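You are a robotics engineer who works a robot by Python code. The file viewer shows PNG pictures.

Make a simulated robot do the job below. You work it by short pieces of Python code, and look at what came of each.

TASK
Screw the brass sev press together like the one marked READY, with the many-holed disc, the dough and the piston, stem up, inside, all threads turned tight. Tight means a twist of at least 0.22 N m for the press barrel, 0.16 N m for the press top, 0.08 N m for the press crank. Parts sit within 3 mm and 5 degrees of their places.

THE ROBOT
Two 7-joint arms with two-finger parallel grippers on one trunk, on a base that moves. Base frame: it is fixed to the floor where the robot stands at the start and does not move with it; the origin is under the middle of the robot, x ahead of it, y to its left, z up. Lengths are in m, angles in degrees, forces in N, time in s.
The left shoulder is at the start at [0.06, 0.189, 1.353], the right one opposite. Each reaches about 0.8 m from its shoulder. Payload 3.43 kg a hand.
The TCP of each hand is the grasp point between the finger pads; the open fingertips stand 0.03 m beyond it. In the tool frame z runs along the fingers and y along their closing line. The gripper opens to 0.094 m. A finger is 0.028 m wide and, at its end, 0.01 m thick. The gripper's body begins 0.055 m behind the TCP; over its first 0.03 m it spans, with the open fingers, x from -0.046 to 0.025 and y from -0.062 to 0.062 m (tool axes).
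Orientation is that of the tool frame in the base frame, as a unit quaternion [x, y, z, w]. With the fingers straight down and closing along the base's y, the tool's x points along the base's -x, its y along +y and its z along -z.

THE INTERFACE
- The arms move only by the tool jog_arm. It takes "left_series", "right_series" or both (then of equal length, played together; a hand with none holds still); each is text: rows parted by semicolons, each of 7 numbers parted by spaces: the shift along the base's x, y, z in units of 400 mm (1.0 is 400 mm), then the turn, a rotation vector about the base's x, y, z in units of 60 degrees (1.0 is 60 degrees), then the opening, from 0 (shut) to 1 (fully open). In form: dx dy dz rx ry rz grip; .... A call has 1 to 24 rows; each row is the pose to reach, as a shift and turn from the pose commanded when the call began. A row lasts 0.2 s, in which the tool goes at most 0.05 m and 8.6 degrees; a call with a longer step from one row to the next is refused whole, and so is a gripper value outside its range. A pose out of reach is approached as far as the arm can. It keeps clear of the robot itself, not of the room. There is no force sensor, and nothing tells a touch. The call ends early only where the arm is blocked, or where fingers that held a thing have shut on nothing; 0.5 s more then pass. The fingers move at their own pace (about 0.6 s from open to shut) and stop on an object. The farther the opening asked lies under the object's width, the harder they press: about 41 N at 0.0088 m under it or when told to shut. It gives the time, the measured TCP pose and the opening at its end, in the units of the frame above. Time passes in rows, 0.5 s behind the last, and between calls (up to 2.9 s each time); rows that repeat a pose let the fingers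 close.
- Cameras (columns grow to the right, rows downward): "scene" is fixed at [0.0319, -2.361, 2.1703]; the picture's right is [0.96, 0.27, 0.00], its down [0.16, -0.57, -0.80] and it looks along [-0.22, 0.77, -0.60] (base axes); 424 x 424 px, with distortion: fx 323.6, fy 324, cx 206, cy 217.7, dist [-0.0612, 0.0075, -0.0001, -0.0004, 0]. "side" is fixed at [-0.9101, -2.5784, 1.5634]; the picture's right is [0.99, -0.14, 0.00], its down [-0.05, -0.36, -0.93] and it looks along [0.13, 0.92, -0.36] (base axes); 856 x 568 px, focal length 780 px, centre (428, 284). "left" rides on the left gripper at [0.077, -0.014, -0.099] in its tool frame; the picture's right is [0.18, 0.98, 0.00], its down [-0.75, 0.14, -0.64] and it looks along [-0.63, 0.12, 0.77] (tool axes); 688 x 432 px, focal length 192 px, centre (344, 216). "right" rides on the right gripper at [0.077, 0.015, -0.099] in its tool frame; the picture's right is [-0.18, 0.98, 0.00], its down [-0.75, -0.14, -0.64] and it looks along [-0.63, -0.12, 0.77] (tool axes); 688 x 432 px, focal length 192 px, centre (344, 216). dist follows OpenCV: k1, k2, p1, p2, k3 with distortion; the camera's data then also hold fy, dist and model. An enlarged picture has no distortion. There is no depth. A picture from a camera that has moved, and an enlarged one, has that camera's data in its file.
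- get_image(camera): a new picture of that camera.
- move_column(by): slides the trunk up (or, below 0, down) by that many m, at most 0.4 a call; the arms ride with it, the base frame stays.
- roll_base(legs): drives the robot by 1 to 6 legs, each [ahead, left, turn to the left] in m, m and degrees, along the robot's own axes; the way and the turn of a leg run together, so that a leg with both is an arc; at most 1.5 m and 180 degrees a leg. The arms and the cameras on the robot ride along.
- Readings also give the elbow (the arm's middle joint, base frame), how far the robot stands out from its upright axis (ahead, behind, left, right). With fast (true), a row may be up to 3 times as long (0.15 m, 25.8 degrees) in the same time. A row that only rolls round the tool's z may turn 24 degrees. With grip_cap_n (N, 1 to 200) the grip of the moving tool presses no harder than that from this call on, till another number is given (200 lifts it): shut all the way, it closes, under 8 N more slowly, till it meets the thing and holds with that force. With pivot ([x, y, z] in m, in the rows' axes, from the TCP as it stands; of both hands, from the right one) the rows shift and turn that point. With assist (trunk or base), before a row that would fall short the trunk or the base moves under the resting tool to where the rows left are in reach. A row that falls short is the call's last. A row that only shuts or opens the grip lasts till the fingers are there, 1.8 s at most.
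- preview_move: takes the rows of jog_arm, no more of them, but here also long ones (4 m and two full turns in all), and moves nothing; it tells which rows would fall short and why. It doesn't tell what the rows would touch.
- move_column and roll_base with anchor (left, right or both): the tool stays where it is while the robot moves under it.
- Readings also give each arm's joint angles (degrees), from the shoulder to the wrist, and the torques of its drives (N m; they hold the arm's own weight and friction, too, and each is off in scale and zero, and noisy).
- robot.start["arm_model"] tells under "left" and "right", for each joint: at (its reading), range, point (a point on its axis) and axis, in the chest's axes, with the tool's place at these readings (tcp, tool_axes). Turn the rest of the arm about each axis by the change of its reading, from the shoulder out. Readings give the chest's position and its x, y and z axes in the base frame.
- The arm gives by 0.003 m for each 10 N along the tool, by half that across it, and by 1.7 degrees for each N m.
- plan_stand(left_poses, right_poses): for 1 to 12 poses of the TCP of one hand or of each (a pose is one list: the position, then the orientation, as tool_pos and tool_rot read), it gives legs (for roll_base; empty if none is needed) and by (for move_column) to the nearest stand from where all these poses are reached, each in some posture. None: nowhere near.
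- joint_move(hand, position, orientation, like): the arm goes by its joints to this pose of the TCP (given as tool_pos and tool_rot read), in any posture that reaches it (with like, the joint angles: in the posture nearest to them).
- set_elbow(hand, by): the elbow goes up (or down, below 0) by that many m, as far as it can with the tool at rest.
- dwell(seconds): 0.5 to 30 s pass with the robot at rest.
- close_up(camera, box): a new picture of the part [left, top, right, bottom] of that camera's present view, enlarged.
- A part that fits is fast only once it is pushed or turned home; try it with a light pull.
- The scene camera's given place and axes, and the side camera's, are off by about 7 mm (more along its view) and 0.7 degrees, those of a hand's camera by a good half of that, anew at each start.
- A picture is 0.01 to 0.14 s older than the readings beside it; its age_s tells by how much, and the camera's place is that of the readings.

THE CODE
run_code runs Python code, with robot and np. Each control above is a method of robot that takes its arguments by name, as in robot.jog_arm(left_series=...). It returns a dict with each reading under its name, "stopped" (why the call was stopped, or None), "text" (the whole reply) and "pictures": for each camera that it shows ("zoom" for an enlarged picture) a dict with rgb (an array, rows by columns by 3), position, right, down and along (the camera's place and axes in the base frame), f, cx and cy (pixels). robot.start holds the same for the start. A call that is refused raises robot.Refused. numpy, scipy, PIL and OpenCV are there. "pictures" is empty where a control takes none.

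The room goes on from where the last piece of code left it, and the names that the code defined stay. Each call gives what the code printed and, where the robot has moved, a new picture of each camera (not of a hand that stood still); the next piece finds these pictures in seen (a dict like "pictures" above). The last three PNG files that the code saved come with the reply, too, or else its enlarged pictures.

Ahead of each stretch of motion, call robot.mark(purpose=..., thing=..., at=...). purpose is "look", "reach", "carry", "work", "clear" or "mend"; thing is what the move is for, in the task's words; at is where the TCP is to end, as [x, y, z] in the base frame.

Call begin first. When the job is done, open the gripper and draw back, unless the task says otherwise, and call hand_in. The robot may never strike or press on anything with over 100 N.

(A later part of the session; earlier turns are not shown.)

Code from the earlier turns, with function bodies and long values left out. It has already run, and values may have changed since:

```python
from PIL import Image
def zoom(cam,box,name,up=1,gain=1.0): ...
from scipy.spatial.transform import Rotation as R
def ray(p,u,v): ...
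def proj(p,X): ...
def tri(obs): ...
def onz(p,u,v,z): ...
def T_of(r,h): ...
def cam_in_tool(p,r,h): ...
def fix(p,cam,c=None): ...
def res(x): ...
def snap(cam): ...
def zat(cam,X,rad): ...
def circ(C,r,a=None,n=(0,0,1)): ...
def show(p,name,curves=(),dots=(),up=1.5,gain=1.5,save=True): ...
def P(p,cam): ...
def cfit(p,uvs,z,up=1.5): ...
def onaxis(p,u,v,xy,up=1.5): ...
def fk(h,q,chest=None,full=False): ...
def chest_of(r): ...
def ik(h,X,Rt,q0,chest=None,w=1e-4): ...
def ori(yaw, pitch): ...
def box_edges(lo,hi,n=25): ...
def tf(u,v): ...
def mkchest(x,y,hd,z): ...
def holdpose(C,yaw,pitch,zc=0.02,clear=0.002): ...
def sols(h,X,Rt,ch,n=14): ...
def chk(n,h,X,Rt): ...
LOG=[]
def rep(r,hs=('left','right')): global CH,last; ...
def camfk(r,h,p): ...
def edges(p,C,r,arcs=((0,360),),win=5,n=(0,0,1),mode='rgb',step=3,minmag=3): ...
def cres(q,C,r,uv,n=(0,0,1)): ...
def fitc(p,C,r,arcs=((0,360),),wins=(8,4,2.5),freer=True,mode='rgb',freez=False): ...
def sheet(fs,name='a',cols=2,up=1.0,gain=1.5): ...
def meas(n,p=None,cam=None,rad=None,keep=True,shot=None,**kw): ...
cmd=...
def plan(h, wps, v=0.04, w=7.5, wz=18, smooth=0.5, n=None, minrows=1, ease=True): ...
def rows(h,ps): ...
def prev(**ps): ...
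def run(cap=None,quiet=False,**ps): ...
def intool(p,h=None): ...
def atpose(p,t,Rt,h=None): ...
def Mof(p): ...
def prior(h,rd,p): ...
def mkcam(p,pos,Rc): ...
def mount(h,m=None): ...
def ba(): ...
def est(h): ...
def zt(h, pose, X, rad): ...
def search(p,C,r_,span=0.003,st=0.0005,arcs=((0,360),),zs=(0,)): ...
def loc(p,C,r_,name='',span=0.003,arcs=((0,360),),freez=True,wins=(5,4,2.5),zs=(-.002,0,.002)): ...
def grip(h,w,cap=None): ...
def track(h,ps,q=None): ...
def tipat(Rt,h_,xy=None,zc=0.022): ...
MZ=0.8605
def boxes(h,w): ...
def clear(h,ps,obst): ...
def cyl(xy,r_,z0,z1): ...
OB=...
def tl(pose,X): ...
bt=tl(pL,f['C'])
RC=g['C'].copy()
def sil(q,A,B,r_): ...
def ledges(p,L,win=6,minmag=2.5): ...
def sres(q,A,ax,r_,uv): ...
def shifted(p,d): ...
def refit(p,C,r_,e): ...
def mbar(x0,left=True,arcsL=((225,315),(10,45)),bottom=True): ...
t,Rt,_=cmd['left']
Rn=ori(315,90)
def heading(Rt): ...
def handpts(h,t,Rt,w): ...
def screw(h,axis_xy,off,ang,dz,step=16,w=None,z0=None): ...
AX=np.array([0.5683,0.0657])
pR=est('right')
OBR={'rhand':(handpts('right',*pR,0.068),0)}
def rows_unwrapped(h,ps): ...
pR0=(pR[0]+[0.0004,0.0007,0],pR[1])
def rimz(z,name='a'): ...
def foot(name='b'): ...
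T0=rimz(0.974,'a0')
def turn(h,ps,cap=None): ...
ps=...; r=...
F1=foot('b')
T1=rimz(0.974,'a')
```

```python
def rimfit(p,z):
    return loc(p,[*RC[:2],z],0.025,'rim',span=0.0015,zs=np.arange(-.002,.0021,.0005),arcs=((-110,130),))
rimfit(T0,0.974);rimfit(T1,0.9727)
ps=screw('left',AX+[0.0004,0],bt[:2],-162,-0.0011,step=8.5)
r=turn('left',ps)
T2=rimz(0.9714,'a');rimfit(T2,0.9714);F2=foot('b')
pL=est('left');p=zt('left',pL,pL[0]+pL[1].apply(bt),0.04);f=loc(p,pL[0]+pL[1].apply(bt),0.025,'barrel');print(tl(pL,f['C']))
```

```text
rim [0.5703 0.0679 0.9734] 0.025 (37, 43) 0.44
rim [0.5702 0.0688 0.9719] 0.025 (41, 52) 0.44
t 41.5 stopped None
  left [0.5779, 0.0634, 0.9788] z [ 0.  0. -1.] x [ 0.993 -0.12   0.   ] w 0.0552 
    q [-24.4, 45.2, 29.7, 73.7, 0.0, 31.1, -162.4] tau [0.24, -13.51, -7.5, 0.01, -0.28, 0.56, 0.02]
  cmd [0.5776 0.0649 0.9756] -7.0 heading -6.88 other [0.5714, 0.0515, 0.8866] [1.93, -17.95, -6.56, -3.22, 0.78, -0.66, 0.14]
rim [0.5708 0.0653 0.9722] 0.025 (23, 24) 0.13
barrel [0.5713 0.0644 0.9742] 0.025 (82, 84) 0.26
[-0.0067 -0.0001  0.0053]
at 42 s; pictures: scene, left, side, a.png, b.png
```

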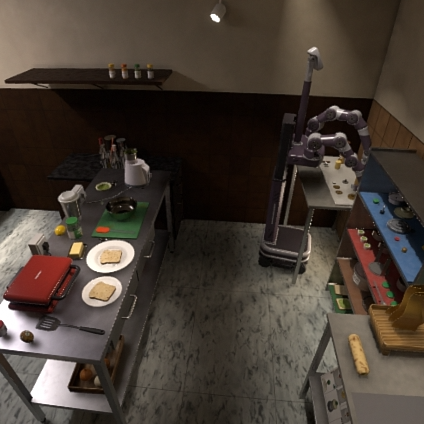

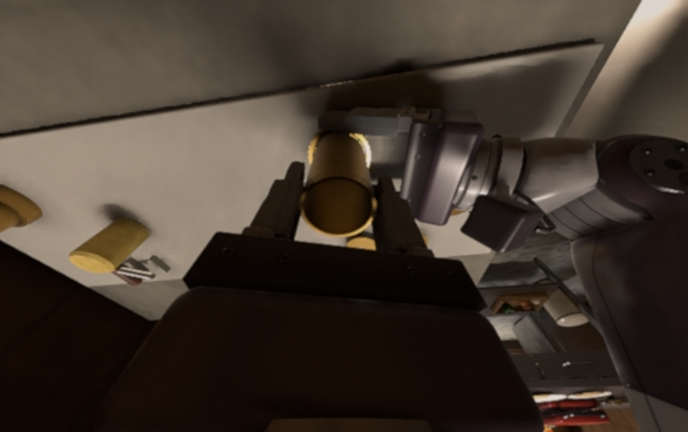

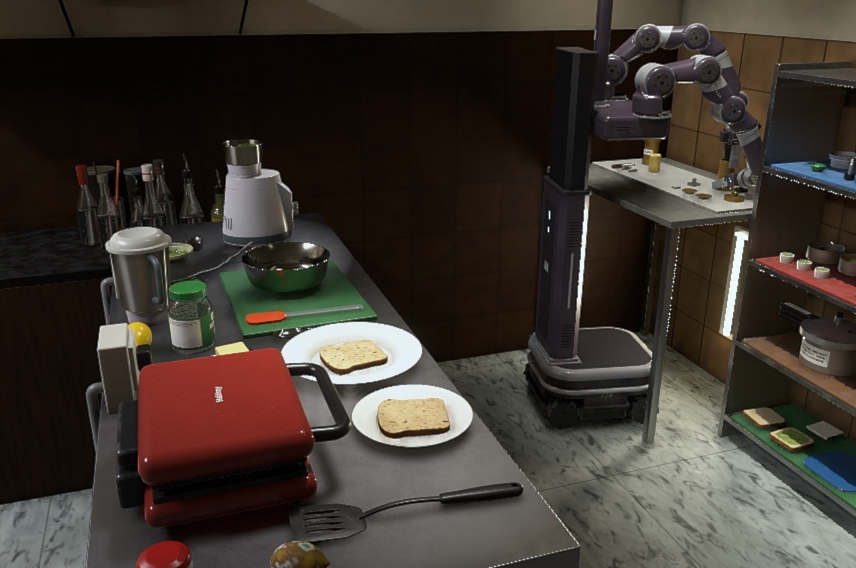

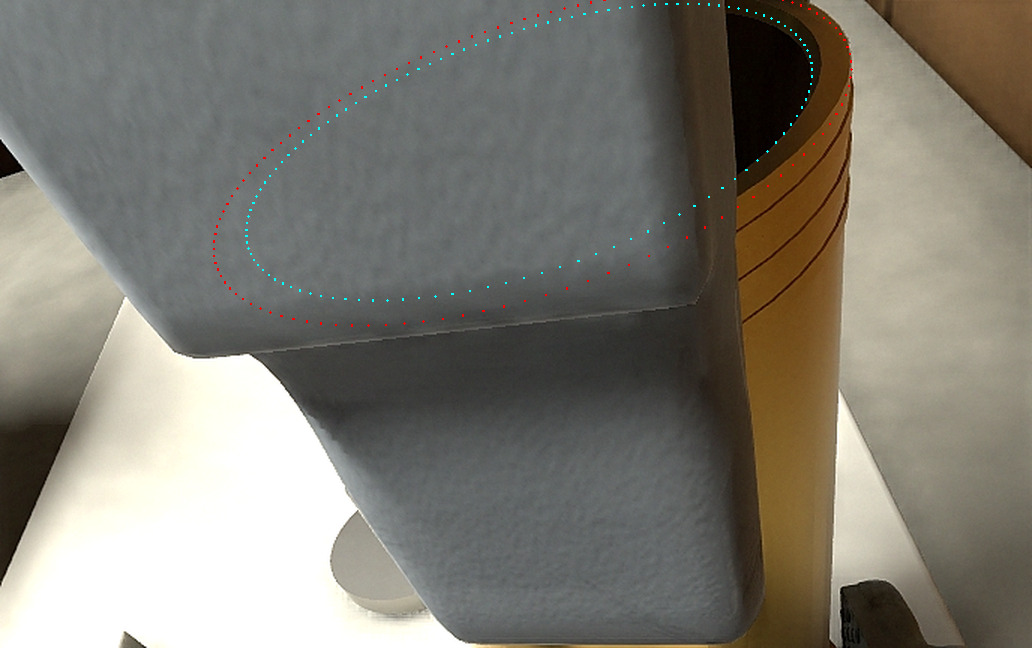

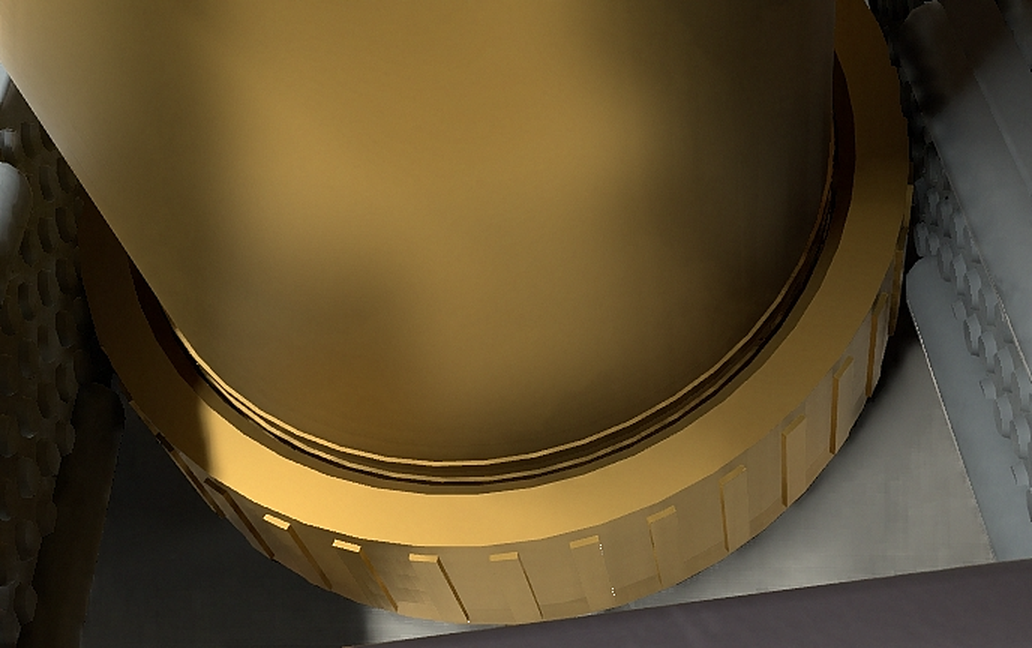

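```python
t,Rt,_=cmd['left'];AX=np.array([0.5683,0.0656])
r=run(left=[[t+[0,0,0.001],Rt,0],[t+[0,0,0.001],Rt,0.067],[np.r_[AX,0.9785],Rt,0.067]],quiet=True)
r=turn('left',screw('left',AX,[0,0],326,0,step=22))
T3=rimz(0.9707,'a');rimfit(T3,0.9707)
pL=est('left');C=np.r_[pL[0][:2],0.9707];p=zt('left',pL,C,0.04);f=loc(p,C,0.025,'barrel');print(tl(pL,f['C']));f2=loc(p,C,0.028,'barrel');print(tl(pL,f2['C']));sheet([f,f2],'b')
```

```text
t 42.8 stopped None
t 46.4 stopped None
  left [0.5693, 0.0655, 0.9796] z [-0.003 -0.001 -1.   ] x [ 0.758 -0.653 -0.001] w 0.0673 
    q [-24.6, 43.7, 30.9, 75.4, 0.1, 29.9, 163.7] tau [0.15, -14.3, -9.99, -1.79, -0.07, -0.02, 0.11]
  cmd [0.5683 0.0656 0.9785] -41.0 heading -40.75 other [0.5715, 0.0515, 0.8866] [1.34, -17.17, -6.65, -3.24, 0.88, -1.0, 0.16]
rim [0.5701 0.069  0.9704] 0.025 (55, 66) 0.48
barrel [0.5713 0.0639 0.9739] 0.025 (97, 99) 0.27
[0.0029 0.0001 0.0055]
barrel [0.5694 0.065  0.9707] 0.028 (86, 97) 0.31
[0.0008 0.0006 0.0088]
at 46 s; pictures: scene, left, side, a.png, b.png
```

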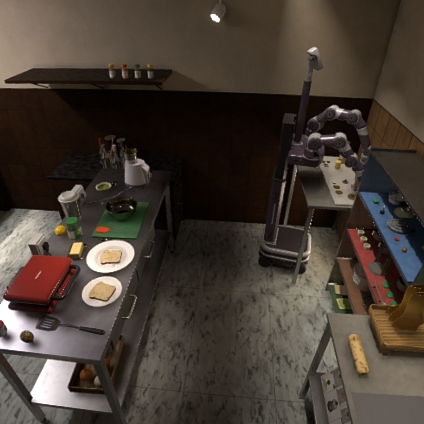

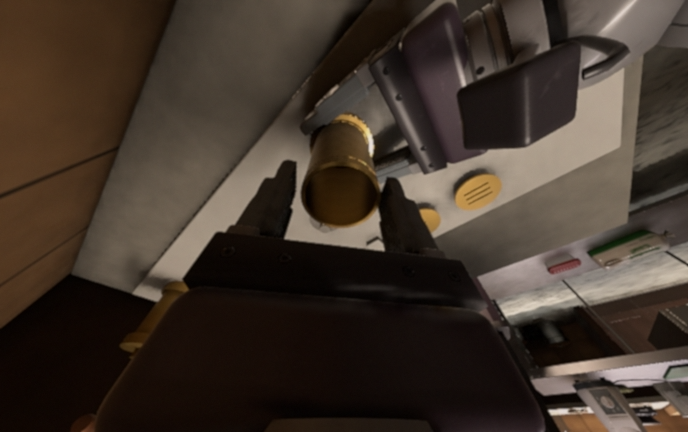

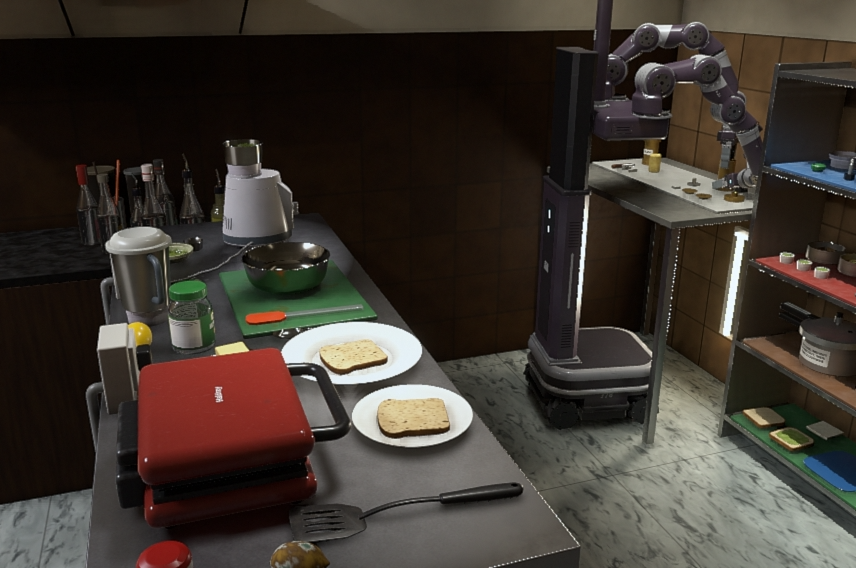

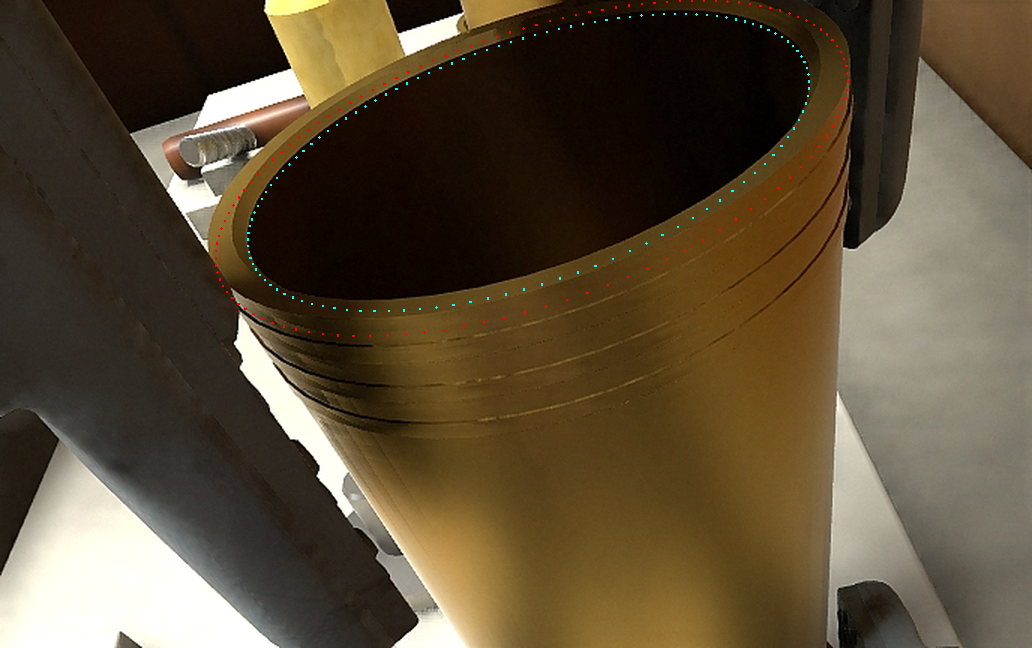

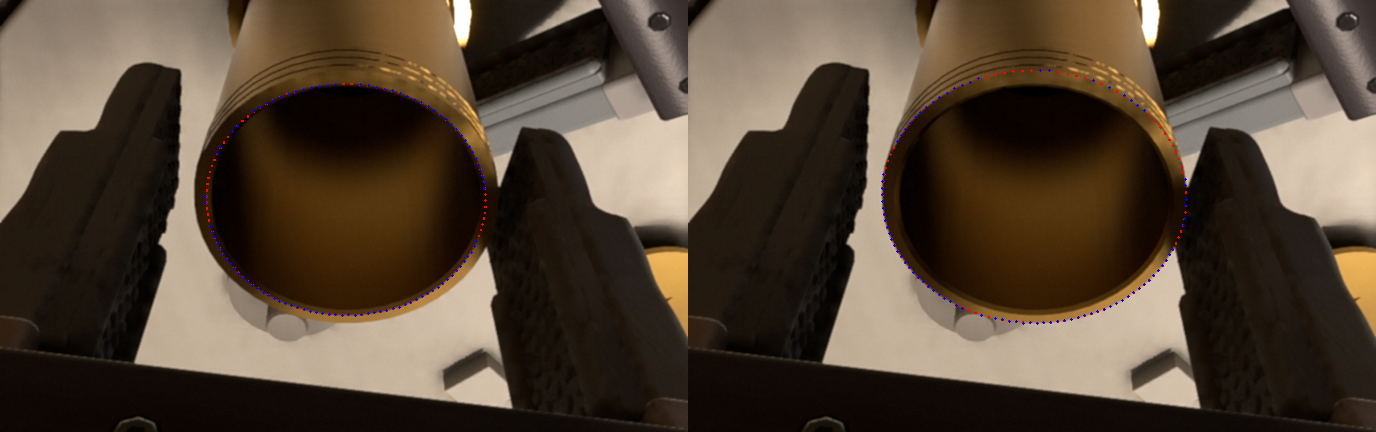

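```python
def stroke(h,ang,pitch,step=20,cap=None,axis=None):
    axis=cmd[h][0][:2] if axis is None else axis
    try:return turn(h,screw(h,axis,[0,0],ang,pitch*ang/360,step=step),cap)
    except robot.Refused as e:
        print(e);t,Rt,g_=cmd[h];z=t[2]+pitch*ang/360
        return turn(h,[[np.r_[axis,z],Rt,g_]]+screw(h,axis,[0,0],ang,0,step=step,z0=z),cap)
r=grip('left',0,cap=8.5)
r=stroke('left',-165,0.003)
if r['left_joint torques'][6]>-0.1 and not r['stopped']: r=stroke('left',-161,0.003)
F3=foot('b');pL=est('left');C=np.r_[pL[0][:2],0.968];p=zt('left',pL,C,0.04);f2=loc(p,C,0.028,'barrel');print(tl(pL,f2['C']));sheet([f2],'a',1)
```

```text
t 48.0 stopped None
  left [0.5692, 0.0652, 0.9799] z [ 0.  0. -1.] x [ 0.753 -0.658  0.   ] w 0.0552 
    q [-24.7, 43.6, 30.9, 75.5, -0.1, 29.9, 163.7] tau [0.05, -14.3, -9.52, -1.4, -0.26, 0.16, 0.12]
t 50.5 stopped None
  left [0.5695, 0.0659, 0.979] z [ 0.001 -0.006 -1.   ] x [-0.9    0.436 -0.003] w 0.0554 
    q [-24.6, 43.7, 31.0, 75.4, 0.5, 29.6, -1.7] tau [-0.75, -13.07, -7.14, 0.47, -0.09, 0.92, 0.1]
  cmd [0.5683 0.0656 0.9771] 154.0 heading 154.12 other [0.5713, 0.0514, 0.8868] [2.34, -16.91, -6.74, -3.53, 1.0, -0.67, 0.17]
t 52.9 stopped None
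  left [0.5704, 0.0651, 0.9769] z [ 0.004 -0.004 -1.   ] x [ 0.993 -0.118  0.004] w 0.0554 
    q [-24.7, 43.9, 31.2, 75.1, 0.1, 29.4, -162.2] tau [-0.46, -13.17, -7.92, -0.21, -0.23, 0.67, 0.09]
  cmd [0.5683 0.0656 0.9758] -7.0 heading -6.77 other [0.5713, 0.0514, 0.8867] [1.86, -17.38, -7.05, -3.69, 0.98, -0.71, 0.17]
barrel [0.5692 0.0651 0.9676] 0.028 (97, 100) 0.25
[-0.001   0.0003  0.0094]
at 53 s; pictures: scene, left, side, b.png, a.png
```

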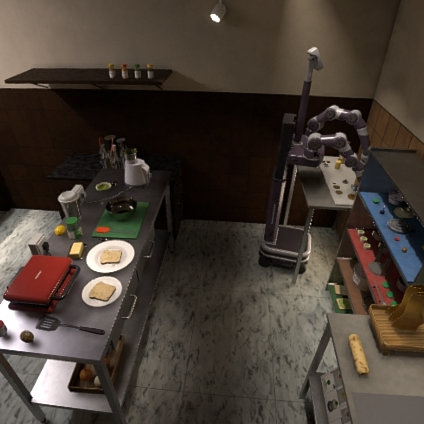

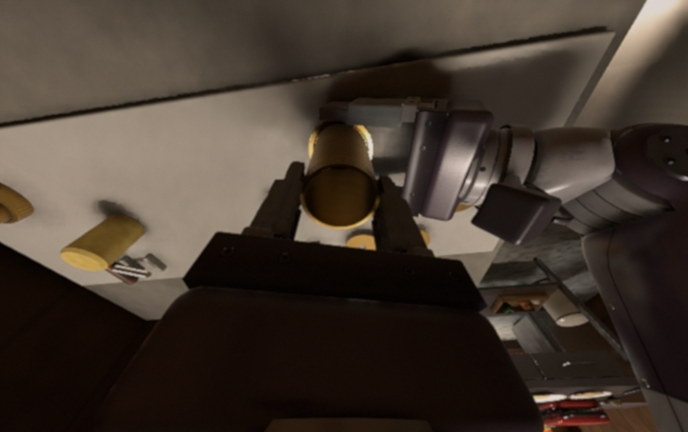

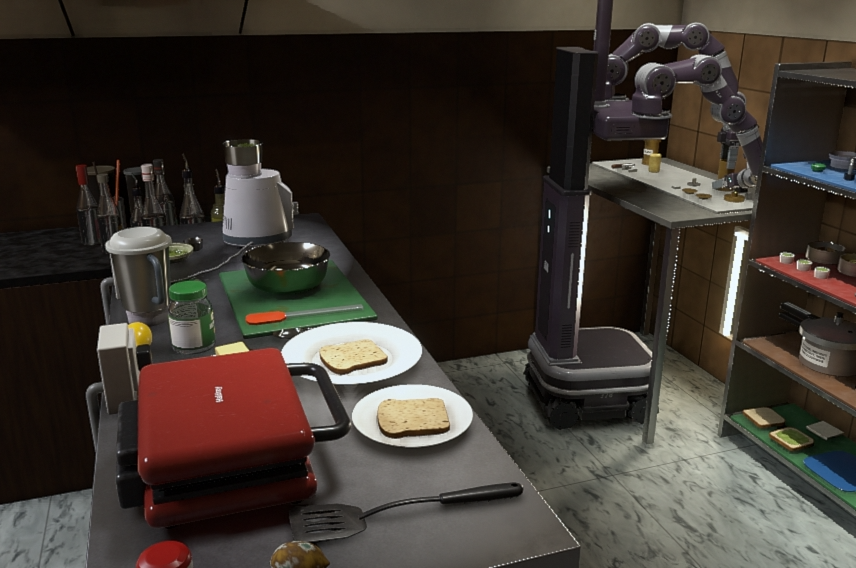

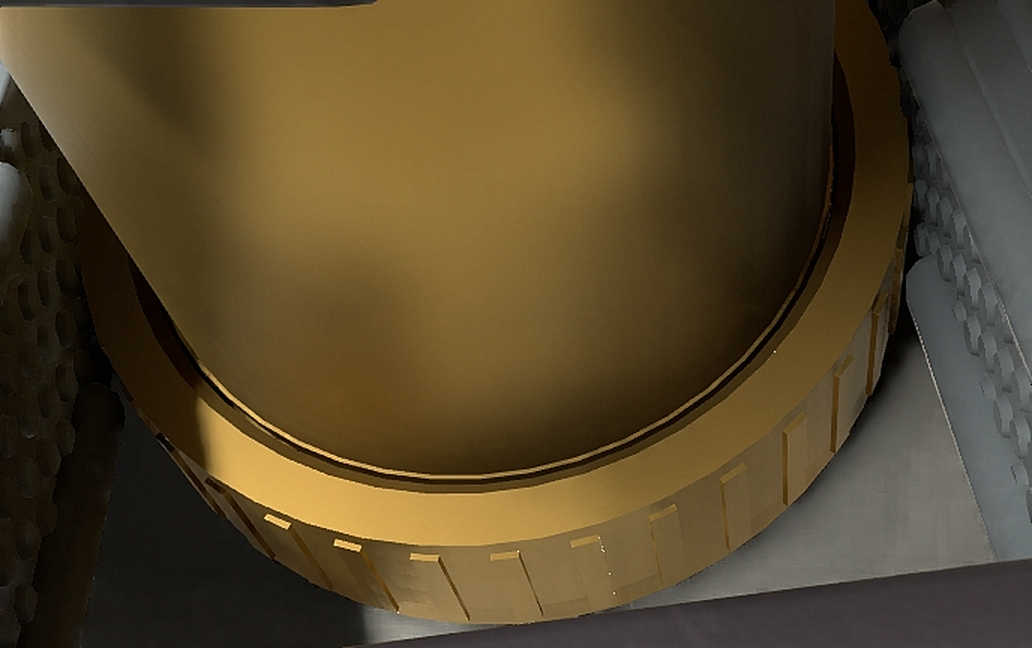

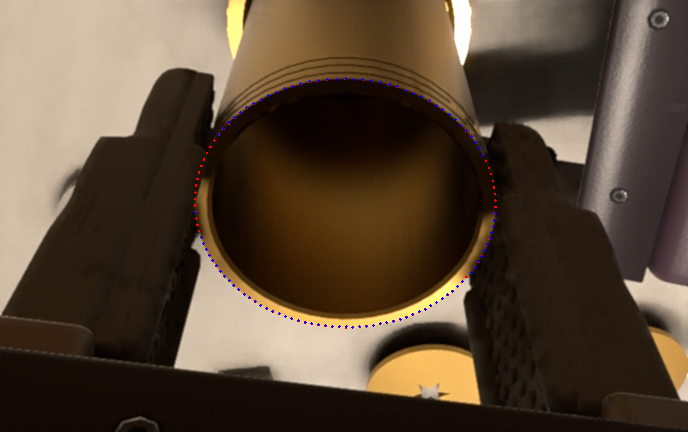

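```python
t,Rt,_=cmd['left'];AX=np.array([0.5689,0.0656])
r=turn('left',[[t,Rt,0.067],[np.r_[AX,t[2]+0.0003],Rt,0.067]]+screw('left',AX,[0,0],280,0,step=22,w=0.067,z0=t[2]+0.0003))
r=grip('left',0,cap=8.5)
for i in range(5):
    r=stroke('left',-40,0.003,step=14)
    if r['left_joint torques'][6]<-0.05 or r['stopped']:break
F4=foot('b');pL=est('left');C=np.r_[pL[0][:2],0.967];p=zt('left',pL,C,0.04);f2=loc(p,C,0.028,'barrel');print(tl(pL,f2['C']));sheet([f2],'a',1)
```

```text
t 56.9 stopped None
  left [0.5688, 0.0645, 0.9768] z [-0.     0.003 -1.   ] x [ 0.051 -0.999 -0.003] w 0.0676 
    q [-25.0, 43.9, 31.3, 75.0, -0.4, 29.7, 118.3] tau [-0.27, -14.52, -9.55, -1.75, -0.16, -0.08, 0.06]
  cmd [0.5689 0.0656 0.9761] -87.0 heading -87.08 other [0.5714, 0.0513, 0.8867] [1.54, -17.6, -6.52, -3.23, 0.9, -1.0, 0.16]
t 58.2 stopped None
  left [0.5713, 0.0649, 0.9769] z [ 0.003  0.    -1.   ] x [ 0.05  -0.999  0.   ] w 0.0559 
    q [-24.8, 43.9, 31.2, 74.9, 0.0, 29.8, 117.7] tau [-1.38, -12.85, -8.07, -0.4, 0.01, 0.57, 0.09]
t 59.3 stopped None
  left [0.5712, 0.0651, 0.9766] z [ 0.003 -0.001 -1.   ] x [-0.606 -0.796 -0.001] w 0.0559 
    q [-24.8, 43.9, 31.2, 74.8, 0.1, 29.8, 77.5] tau [-0.08, -14.14, -9.15, -1.0, -0.22, 0.41, 0.07]
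  cmd [0.5689 0.0656 0.9758] -127.0 heading -127.28 other [0.5713, 0.0513, 0.8867] [1.67, -17.4, -7.09, -3.75, 1.11, -0.82, 0.13]
t 60.4 stopped None
  left [0.5705, 0.0645, 0.9762] z [ 0.002  0.    -1.   ] x [-0.974 -0.227 -0.002] w 0.0559 
    q [-24.9, 43.9, 31.3, 74.9, -0.2, 29.6, 38.1] tau [-0.51, -13.57, -9.79, -1.57, -0.26, 0.35, -0.02]
  cmd [0.5689 0.0656 0.9754] -167.0 heading -166.9 other [0.5713, 0.0513, 0.8866] [1.52, -18.06, -6.99, -3.35, 0.88, -0.79, 0.16]
t 61.5 stopped None
  left [0.5684, 0.0648, 0.9756] z [ 0.001 -0.002 -1.   ] x [-0.891  0.453 -0.002] w 0.0559 
    q [-24.8, 43.8, 31.4, 75.1, -0.1, 29.5, -2.1] tau [-0.23, -14.0, -8.68, -1.2, -0.21, -0.09, -0.02]
  cmd [0.5689 0.0656 0.9751] 153.0 heading 153.04 other [0.5714, 0.0511, 0.8866] [0.77, -18.31, -6.7, -3.33, 0.84, -0.88, 0.03]
t 62.6 stopped None
  left [0.5705, 0.0646, 0.9762] z [-0.001  0.006 -1.   ] x [-0.393  0.919  0.006] w 0.0559 
    q [-25.0, 44.3, 31.1, 74.5, -0.7, 30.2, -41.2] tau [-2.54, -13.99, -8.73, -0.76, 0.48, 0.26, 0.0]
  cmd [0.5689 0.0656 0.9748] 113.0 heading 113.16 other [0.5724, 0.0493, 0.8873] [0.24, -17.99, -6.68, -3.38, 1.05, -0.86, 0.1]
t 63.8 stopped None
  left [0.5705, 0.0649, 0.9757] z [ 0.004  0.001 -1.   ] x [0.29  0.957 0.002] w 0.0556 
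    q [-24.9, 44.0, 31.4, 74.8, -0.4, 29.4, -81.6] tau [-1.23, -13.54, -8.77, -0.62, 0.04, 0.75, -0.02]
  cmd [0.5689 0.0656 0.9744] 73.0 heading 73.17 other [0.5724, 0.0495, 0.8872] [0.78, -17.2, -6.97, -3.65, 1.02, -0.97, 0.15]
barrel [0.5698 0.0629 0.9673] 0.028 (96, 101) 0.34
[-0.0019  0.0003  0.0085]
at 64 s; pictures: scene, left, side, b.png, a.png
```

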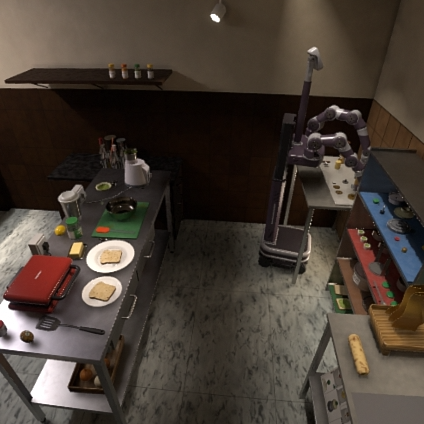

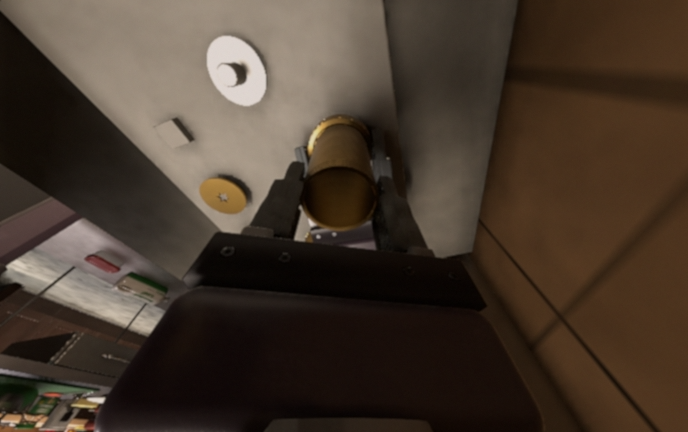

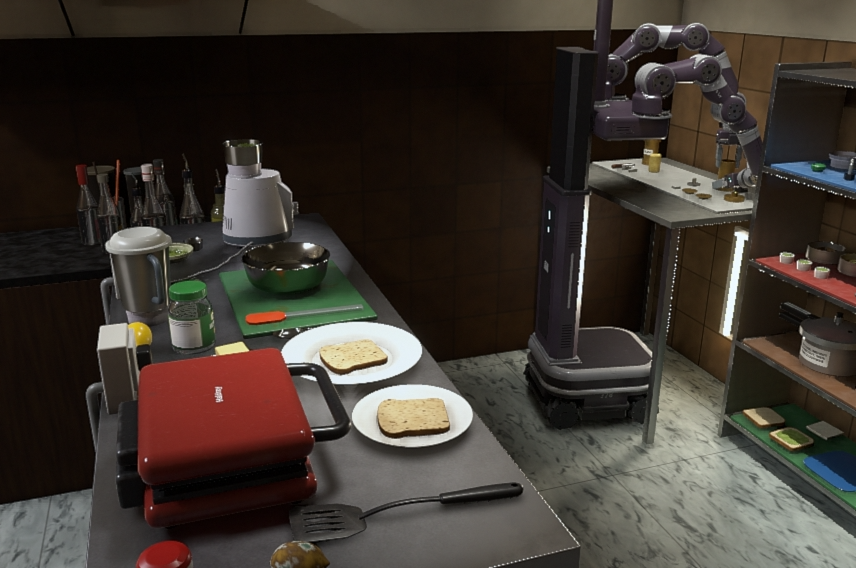

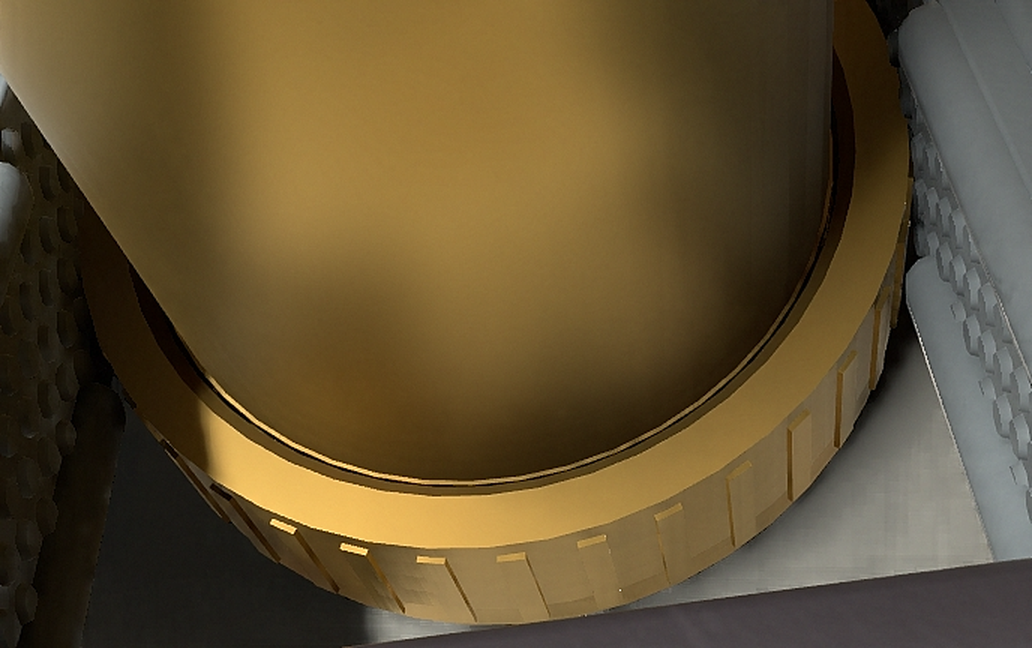

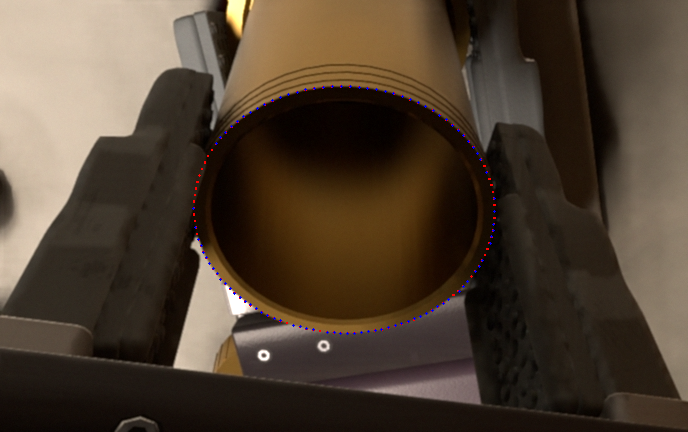

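```python
for L in LOG[-18:]:
    print(L['time'],L['right_width'],L['left_width'],L['left_joint torques'][6],L['right_tool_pos'],L['right_joint angles'])
im=np.vstack([F[ 'rgb'][250:,:] for F in(F1,F2,F3,F4)]);Image.fromarray(np.clip(im*1.5,0,255).astype(np.uint8)).resize((1376,im.shape[0]*2),Image.LANCZOS).save('a.png')
a=zat('side',RC+[0,0,0.05],0.06);show(a,'c',up=1.5)
```

```text
25.2 0.0673 0.0549 0.12 [0.5716, 0.0518, 0.8871] [1.3, 78.7, 48.8, 23.8, -107.0, -74.1, -150.4]
30.3 0.0673 0.0549 0.17 [0.5718, 0.0516, 0.8867] [1.3, 78.4, 49.1, 24.0, -107.0, -74.1, -150.7]
31.4 0.0673 0.0549 0.11 [0.5718, 0.0516, 0.8867] [1.3, 78.4, 49.1, 24.0, -107.0, -74.1, -150.7]
32.3 0.0673 0.0549 0.08 [0.5717, 0.0515, 0.8867] [1.3, 78.4, 49.1, 24.0, -107.0, -74.1, -150.6]
37.1 0.0673 0.0552 0.04 [0.5716, 0.0515, 0.8867] [1.2, 78.4, 49.1, 24.0, -106.9, -73.9, -150.7]
41.5 0.0673 0.0552 0.02 [0.5714, 0.0515, 0.8866] [1.3, 78.4, 49.2, 24.0, -106.8, -74.1, -150.9]
42.8 0.0673 0.0673 0.08 [0.5715, 0.0515, 0.8866] [1.3, 78.6, 49.0, 23.9, -106.9, -74.1, -150.7]
46.4 0.0673 0.0673 0.11 [0.5715, 0.0515, 0.8866] [1.3, 78.5, 49.0, 23.9, -106.9, -74.1, -150.8]
48.0 0.0673 0.0552 0.12 [0.5715, 0.0514, 0.8867] [1.3, 78.5, 49.1, 24.0, -106.9, -74.1, -150.8]
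50.5 0.0673 0.0554 0.1 [0.5713, 0.0514, 0.8868] [1.2, 78.3, 49.3, 24.0, -106.9, -74.0, -150.9]
52.9 0.0673 0.0554 0.09 [0.5713, 0.0514, 0.8867] [1.3, 78.5, 49.2, 24.0, -106.8, -74.1, -150.9]
56.9 0.0673 0.0676 0.06 [0.5714, 0.0513, 0.8867] [1.3, 78.6, 49.0, 23.9, -107.0, -74.1, -150.8]
58.2 0.0673 0.0559 0.09 [0.5713, 0.0513, 0.8866] [1.3, 78.5, 49.1, 23.9, -107.0, -74.1, -150.8]
59.3 0.0673 0.0559 0.07 [0.5713, 0.0513, 0.8867] [1.3, 78.4, 49.2, 24.0, -107.0, -74.0, -150.8]
60.4 0.0673 0.0559 -0.02 [0.5713, 0.0513, 0.8866] [1.3, 78.4, 49.2, 24.0, -106.9, -74.0, -150.8]
61.5 0.0673 0.0559 -0.02 [0.5714, 0.0511, 0.8866] [1.3, 78.3, 49.3, 24.0, -106.7, -73.9, -150.8]
62.6 0.0672 0.0559 0.0 [0.5724, 0.0493, 0.8873] [1.4, 78.3, 49.2, 24.0, -106.9, -74.1, -150.8]
63.8 0.0672 0.0556 -0.02 [0.5724, 0.0495, 0.8872] [1.3, 78.2, 49.4, 24.1, -106.9, -73.9, -150.9]
at 64 s; pictures: a.png, c.png
```

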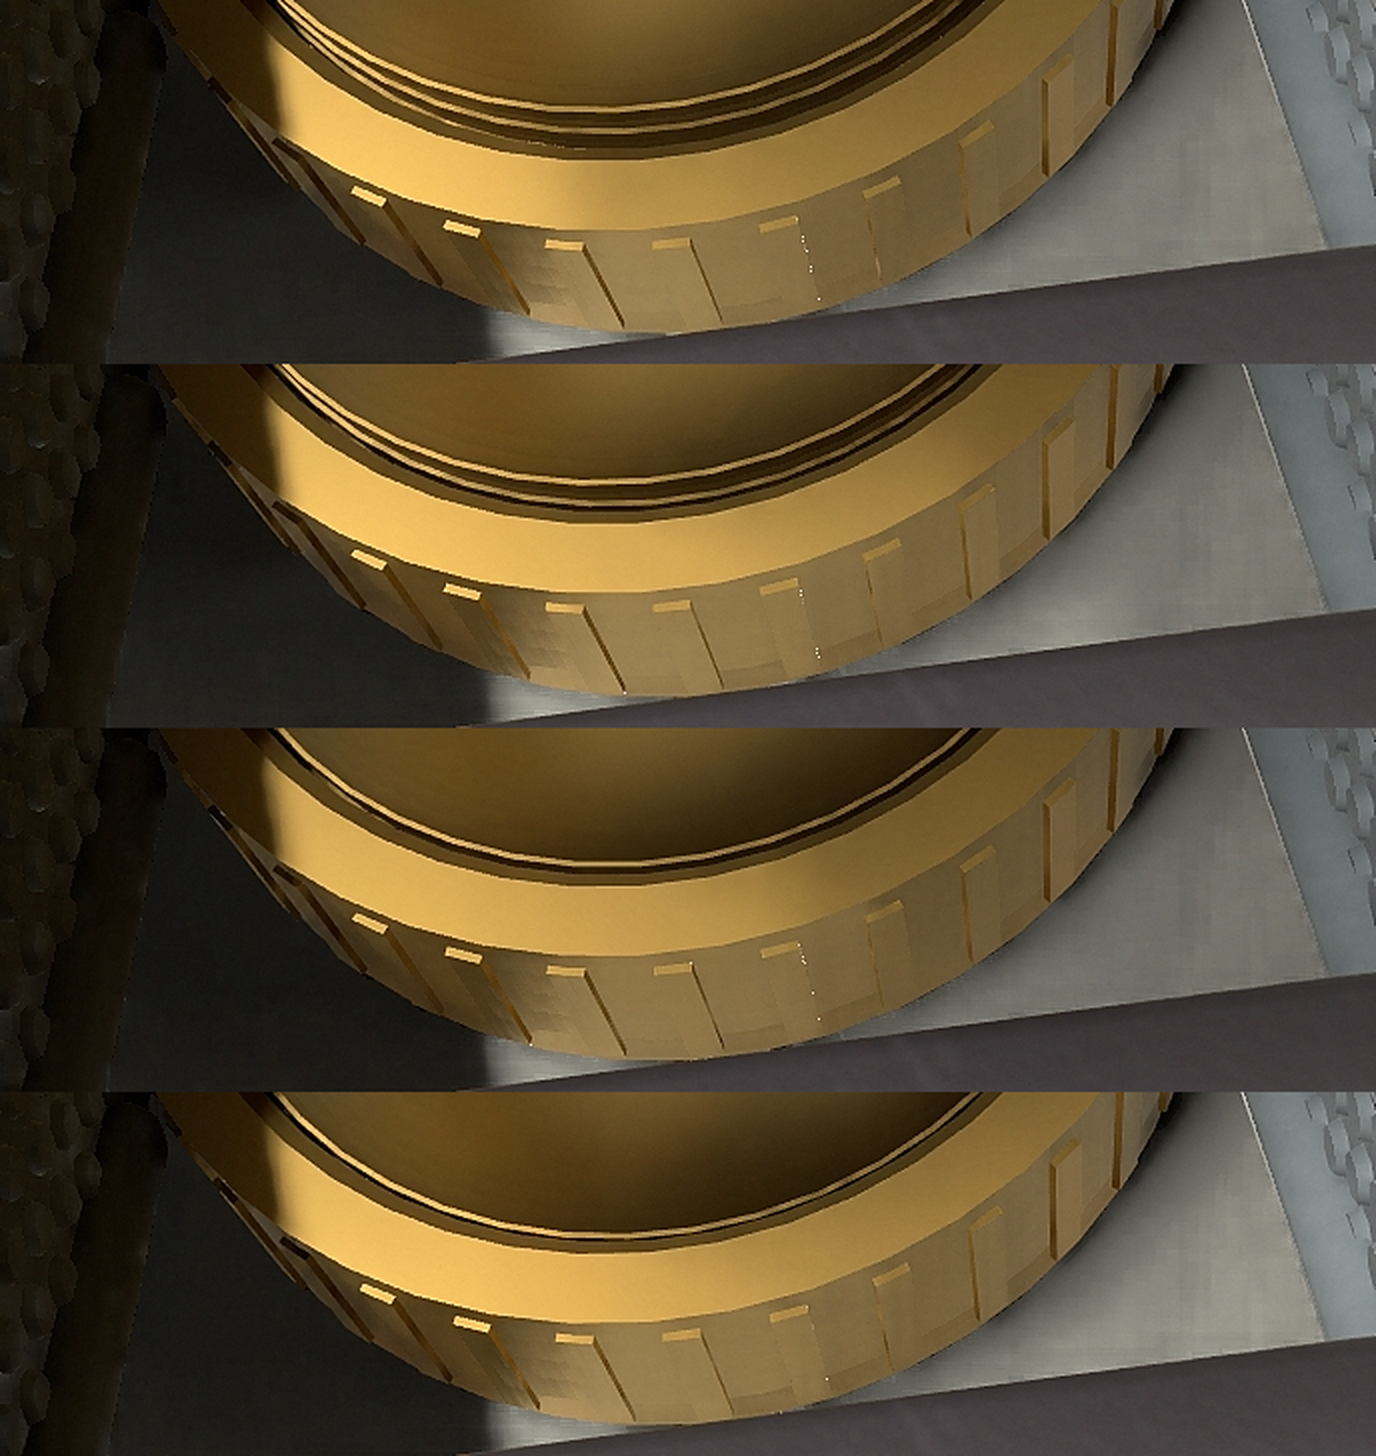

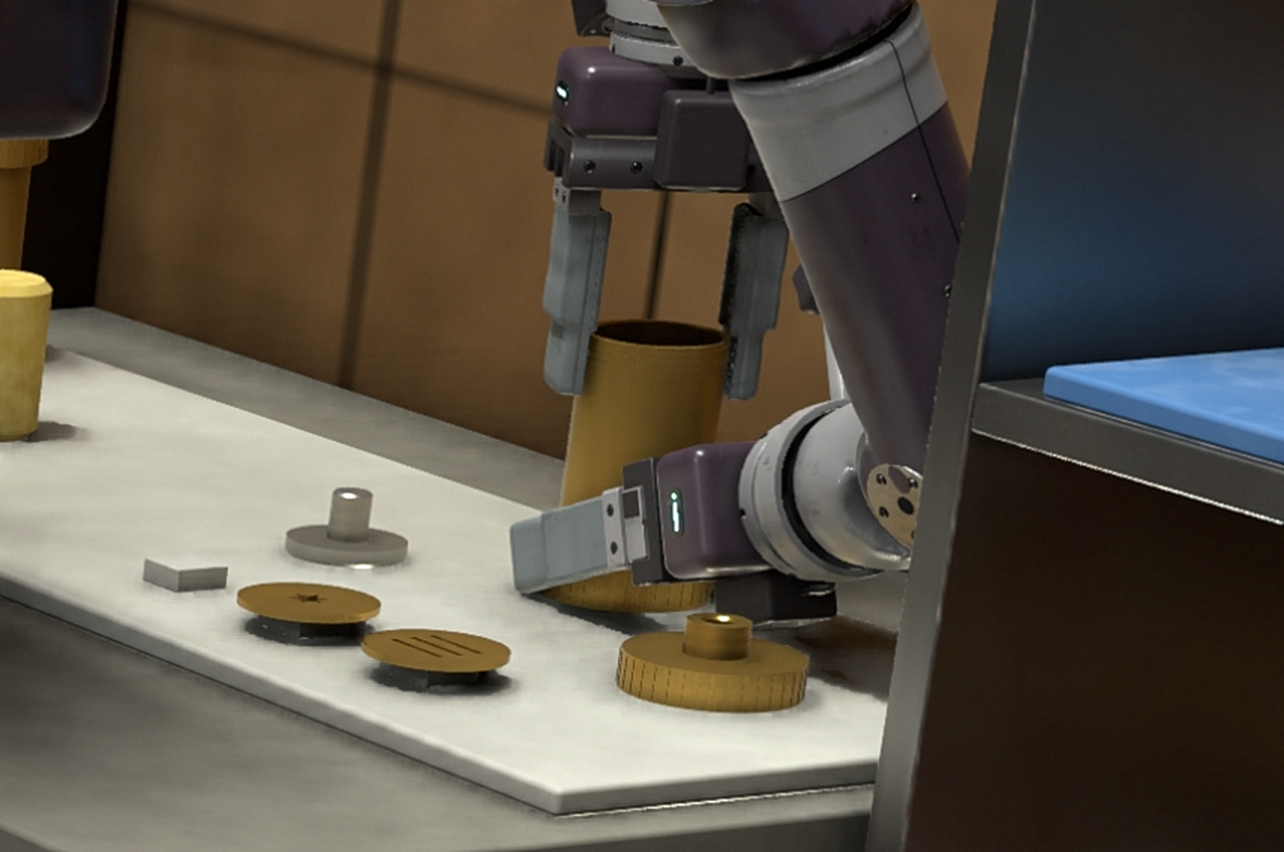

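```python
t,Rt,_=cmd['left']
r=run(cap=25,left=[[t+[0.0004,-0.0003,0.0006],Rt,0],[t+[0.0004,-0.0003,0.0006],Rt,0]])
for i in range(4):
    r=stroke('left',-5,0,step=5)
    if r['left_joint torques'][6]<-0.24 or r['stopped']:break
F5=foot('b')
def cmp(Fs,name='a',rows_=slice(250,None)):
    im=np.vstack([F['rgb'][rows_,:] for F in Fs]);Image.fromarray(np.clip(im*1.5,0,255).astype(np.uint8)).resize((1376,im.shape[0]*2),Image.LANCZOS).save(name+'.png')
cmp([F4,F5],'b')
```

```text
t 64.4 stopped None
  left [0.5706, 0.0649, 0.9757] z [ 0.004 -0.002 -1.   ] x [ 0.292  0.956 -0.001] w 0.0552 
    q [-24.8, 44.1, 31.3, 74.7, -0.1, 29.5, -82.0] tau [-1.27, -14.14, -8.51, -0.57, -0.03, 0.5, 0.08]
t 65.1 stopped None
  left [0.5706, 0.0652, 0.9752] z [ 0.  0. -1.] x [0.357 0.934 0.   ] w 0.0552 
    q [-24.7, 44.3, 31.2, 74.5, 0.0, 29.8, -86.3] tau [-1.39, -14.02, -9.2, -1.25, -0.72, 0.41, -0.56]
  cmd [0.5693 0.0653 0.975 ] 68.0 heading 69.06 other [0.5724, 0.0491, 0.887] [0.07, -16.35, -6.64, -3.41, 0.51, -0.91, -0.16]
at 65 s; pictures: scene, left, side, b.png
```

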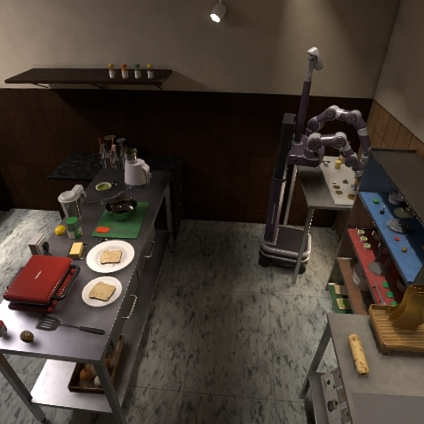

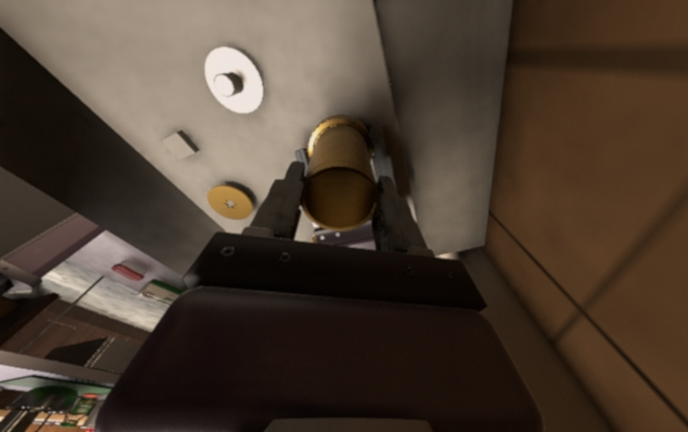

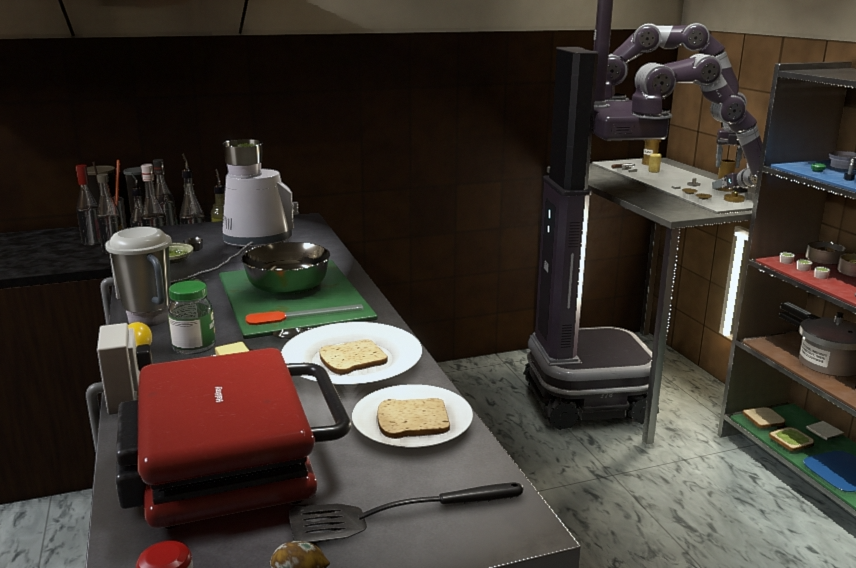

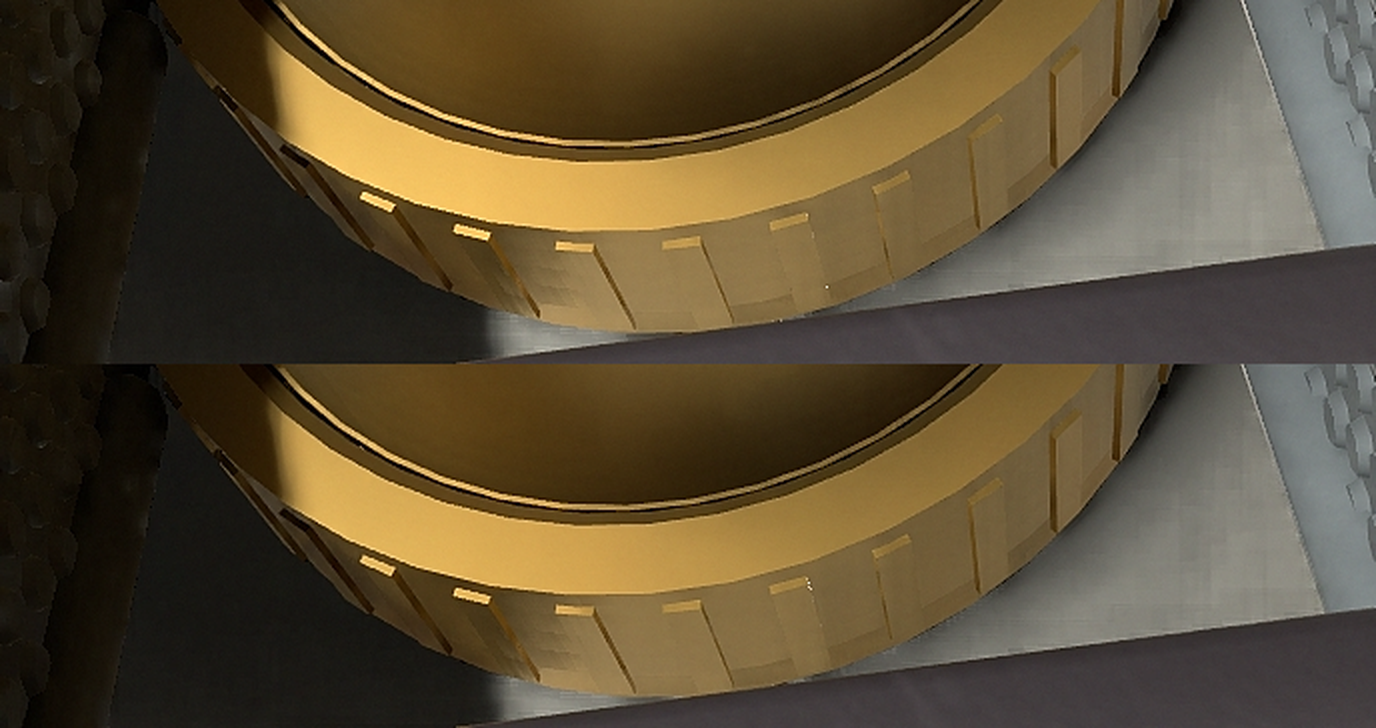

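```python
DO=np.array([0.432,0.378,0.9295])
robot.mark(purpose='clear',thing='press barrel',at=[0.57,0.066,1.02])
r=grip('left',0.067)
robot.mark(purpose='reach',thing='dough',at=[0.432,0.378,0.949])
t,Rt,_=cmd['left']
pl=plan('left',[(t+[0,0,0.045],ori(72,90),None),([0.45,0.34,1.01],ori(145,90),0.07),([0.431,0.379,0.978],ori(150,90),0.068)],v=0.04,wz=8.3,smooth=0.35)
OB['barrel']=(cyl(RC[:2],0.028,MZ,0.967),0);OB['rhand']=OBR['rhand'];print(len(pl),clear('left',pl,OB))
r=run(left=pl)
pL=est('left');print(pL[0],cmd['left'][0]);p=zt('left',pL,DO,0.04);fd=loc(p,DO,0.0193,'dough',span=0.004);print(tl(pL,fd['C']))
show(p,'a',[circ(fd['C'],0.0193),*sil(p,fd['C']-[0,0,0.066],fd['C']-[0,0,0.003],0.0225),circ(fd['C']-[0,0,0.066],0.0225)])
T4=rimz(0.967,'b');f=rimfit(T4,0.967)
```

```text
t 65.8 stopped None
  left [0.5703, 0.0652, 0.9753] z [-0.002 -0.001 -1.   ] x [ 0.375  0.927 -0.002] w 0.0672 
    q [-24.8, 44.2, 31.2, 74.6, -0.1, 29.8, -87.1] tau [-0.22, -14.89, -9.4, -1.62, -0.11, -0.03, 0.11]
13 {'handle': (0.0644, 'body', 12), 'ready': (0.0627, 'F+', 12), 'wall': (0.1988, 'rod', 12), 'barrel': (0.005, 'f+', 0), 'dough': (0.0211, 'f-', 12), 'rhand': (0.0339, 'F+', 0)}
t 69.0 stopped None
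  left [0.4334, 0.3792, 0.9783] z [-0.004 -0.001 -1.   ] x [-0.864  0.504  0.003] w 0.0672 
    q [26.4, 22.9, 46.8, 102.6, 0.3, 7.7, -57.0] tau [-0.71, -10.47, -7.89, 0.14, -0.1, -0.08, 0.11]
[0.4336 0.3789 0.9786] [0.431 0.379 0.978]
dough [0.4318 0.3788 0.9325] 0.0193 (54, 69) 0.41
[ 0.0015 -0.0009  0.0461]
rim [0.5697 0.0681 0.9673] 0.025 (71, 77) 0.36
at 69 s; pictures: scene, left, side, a.png, b.png
```

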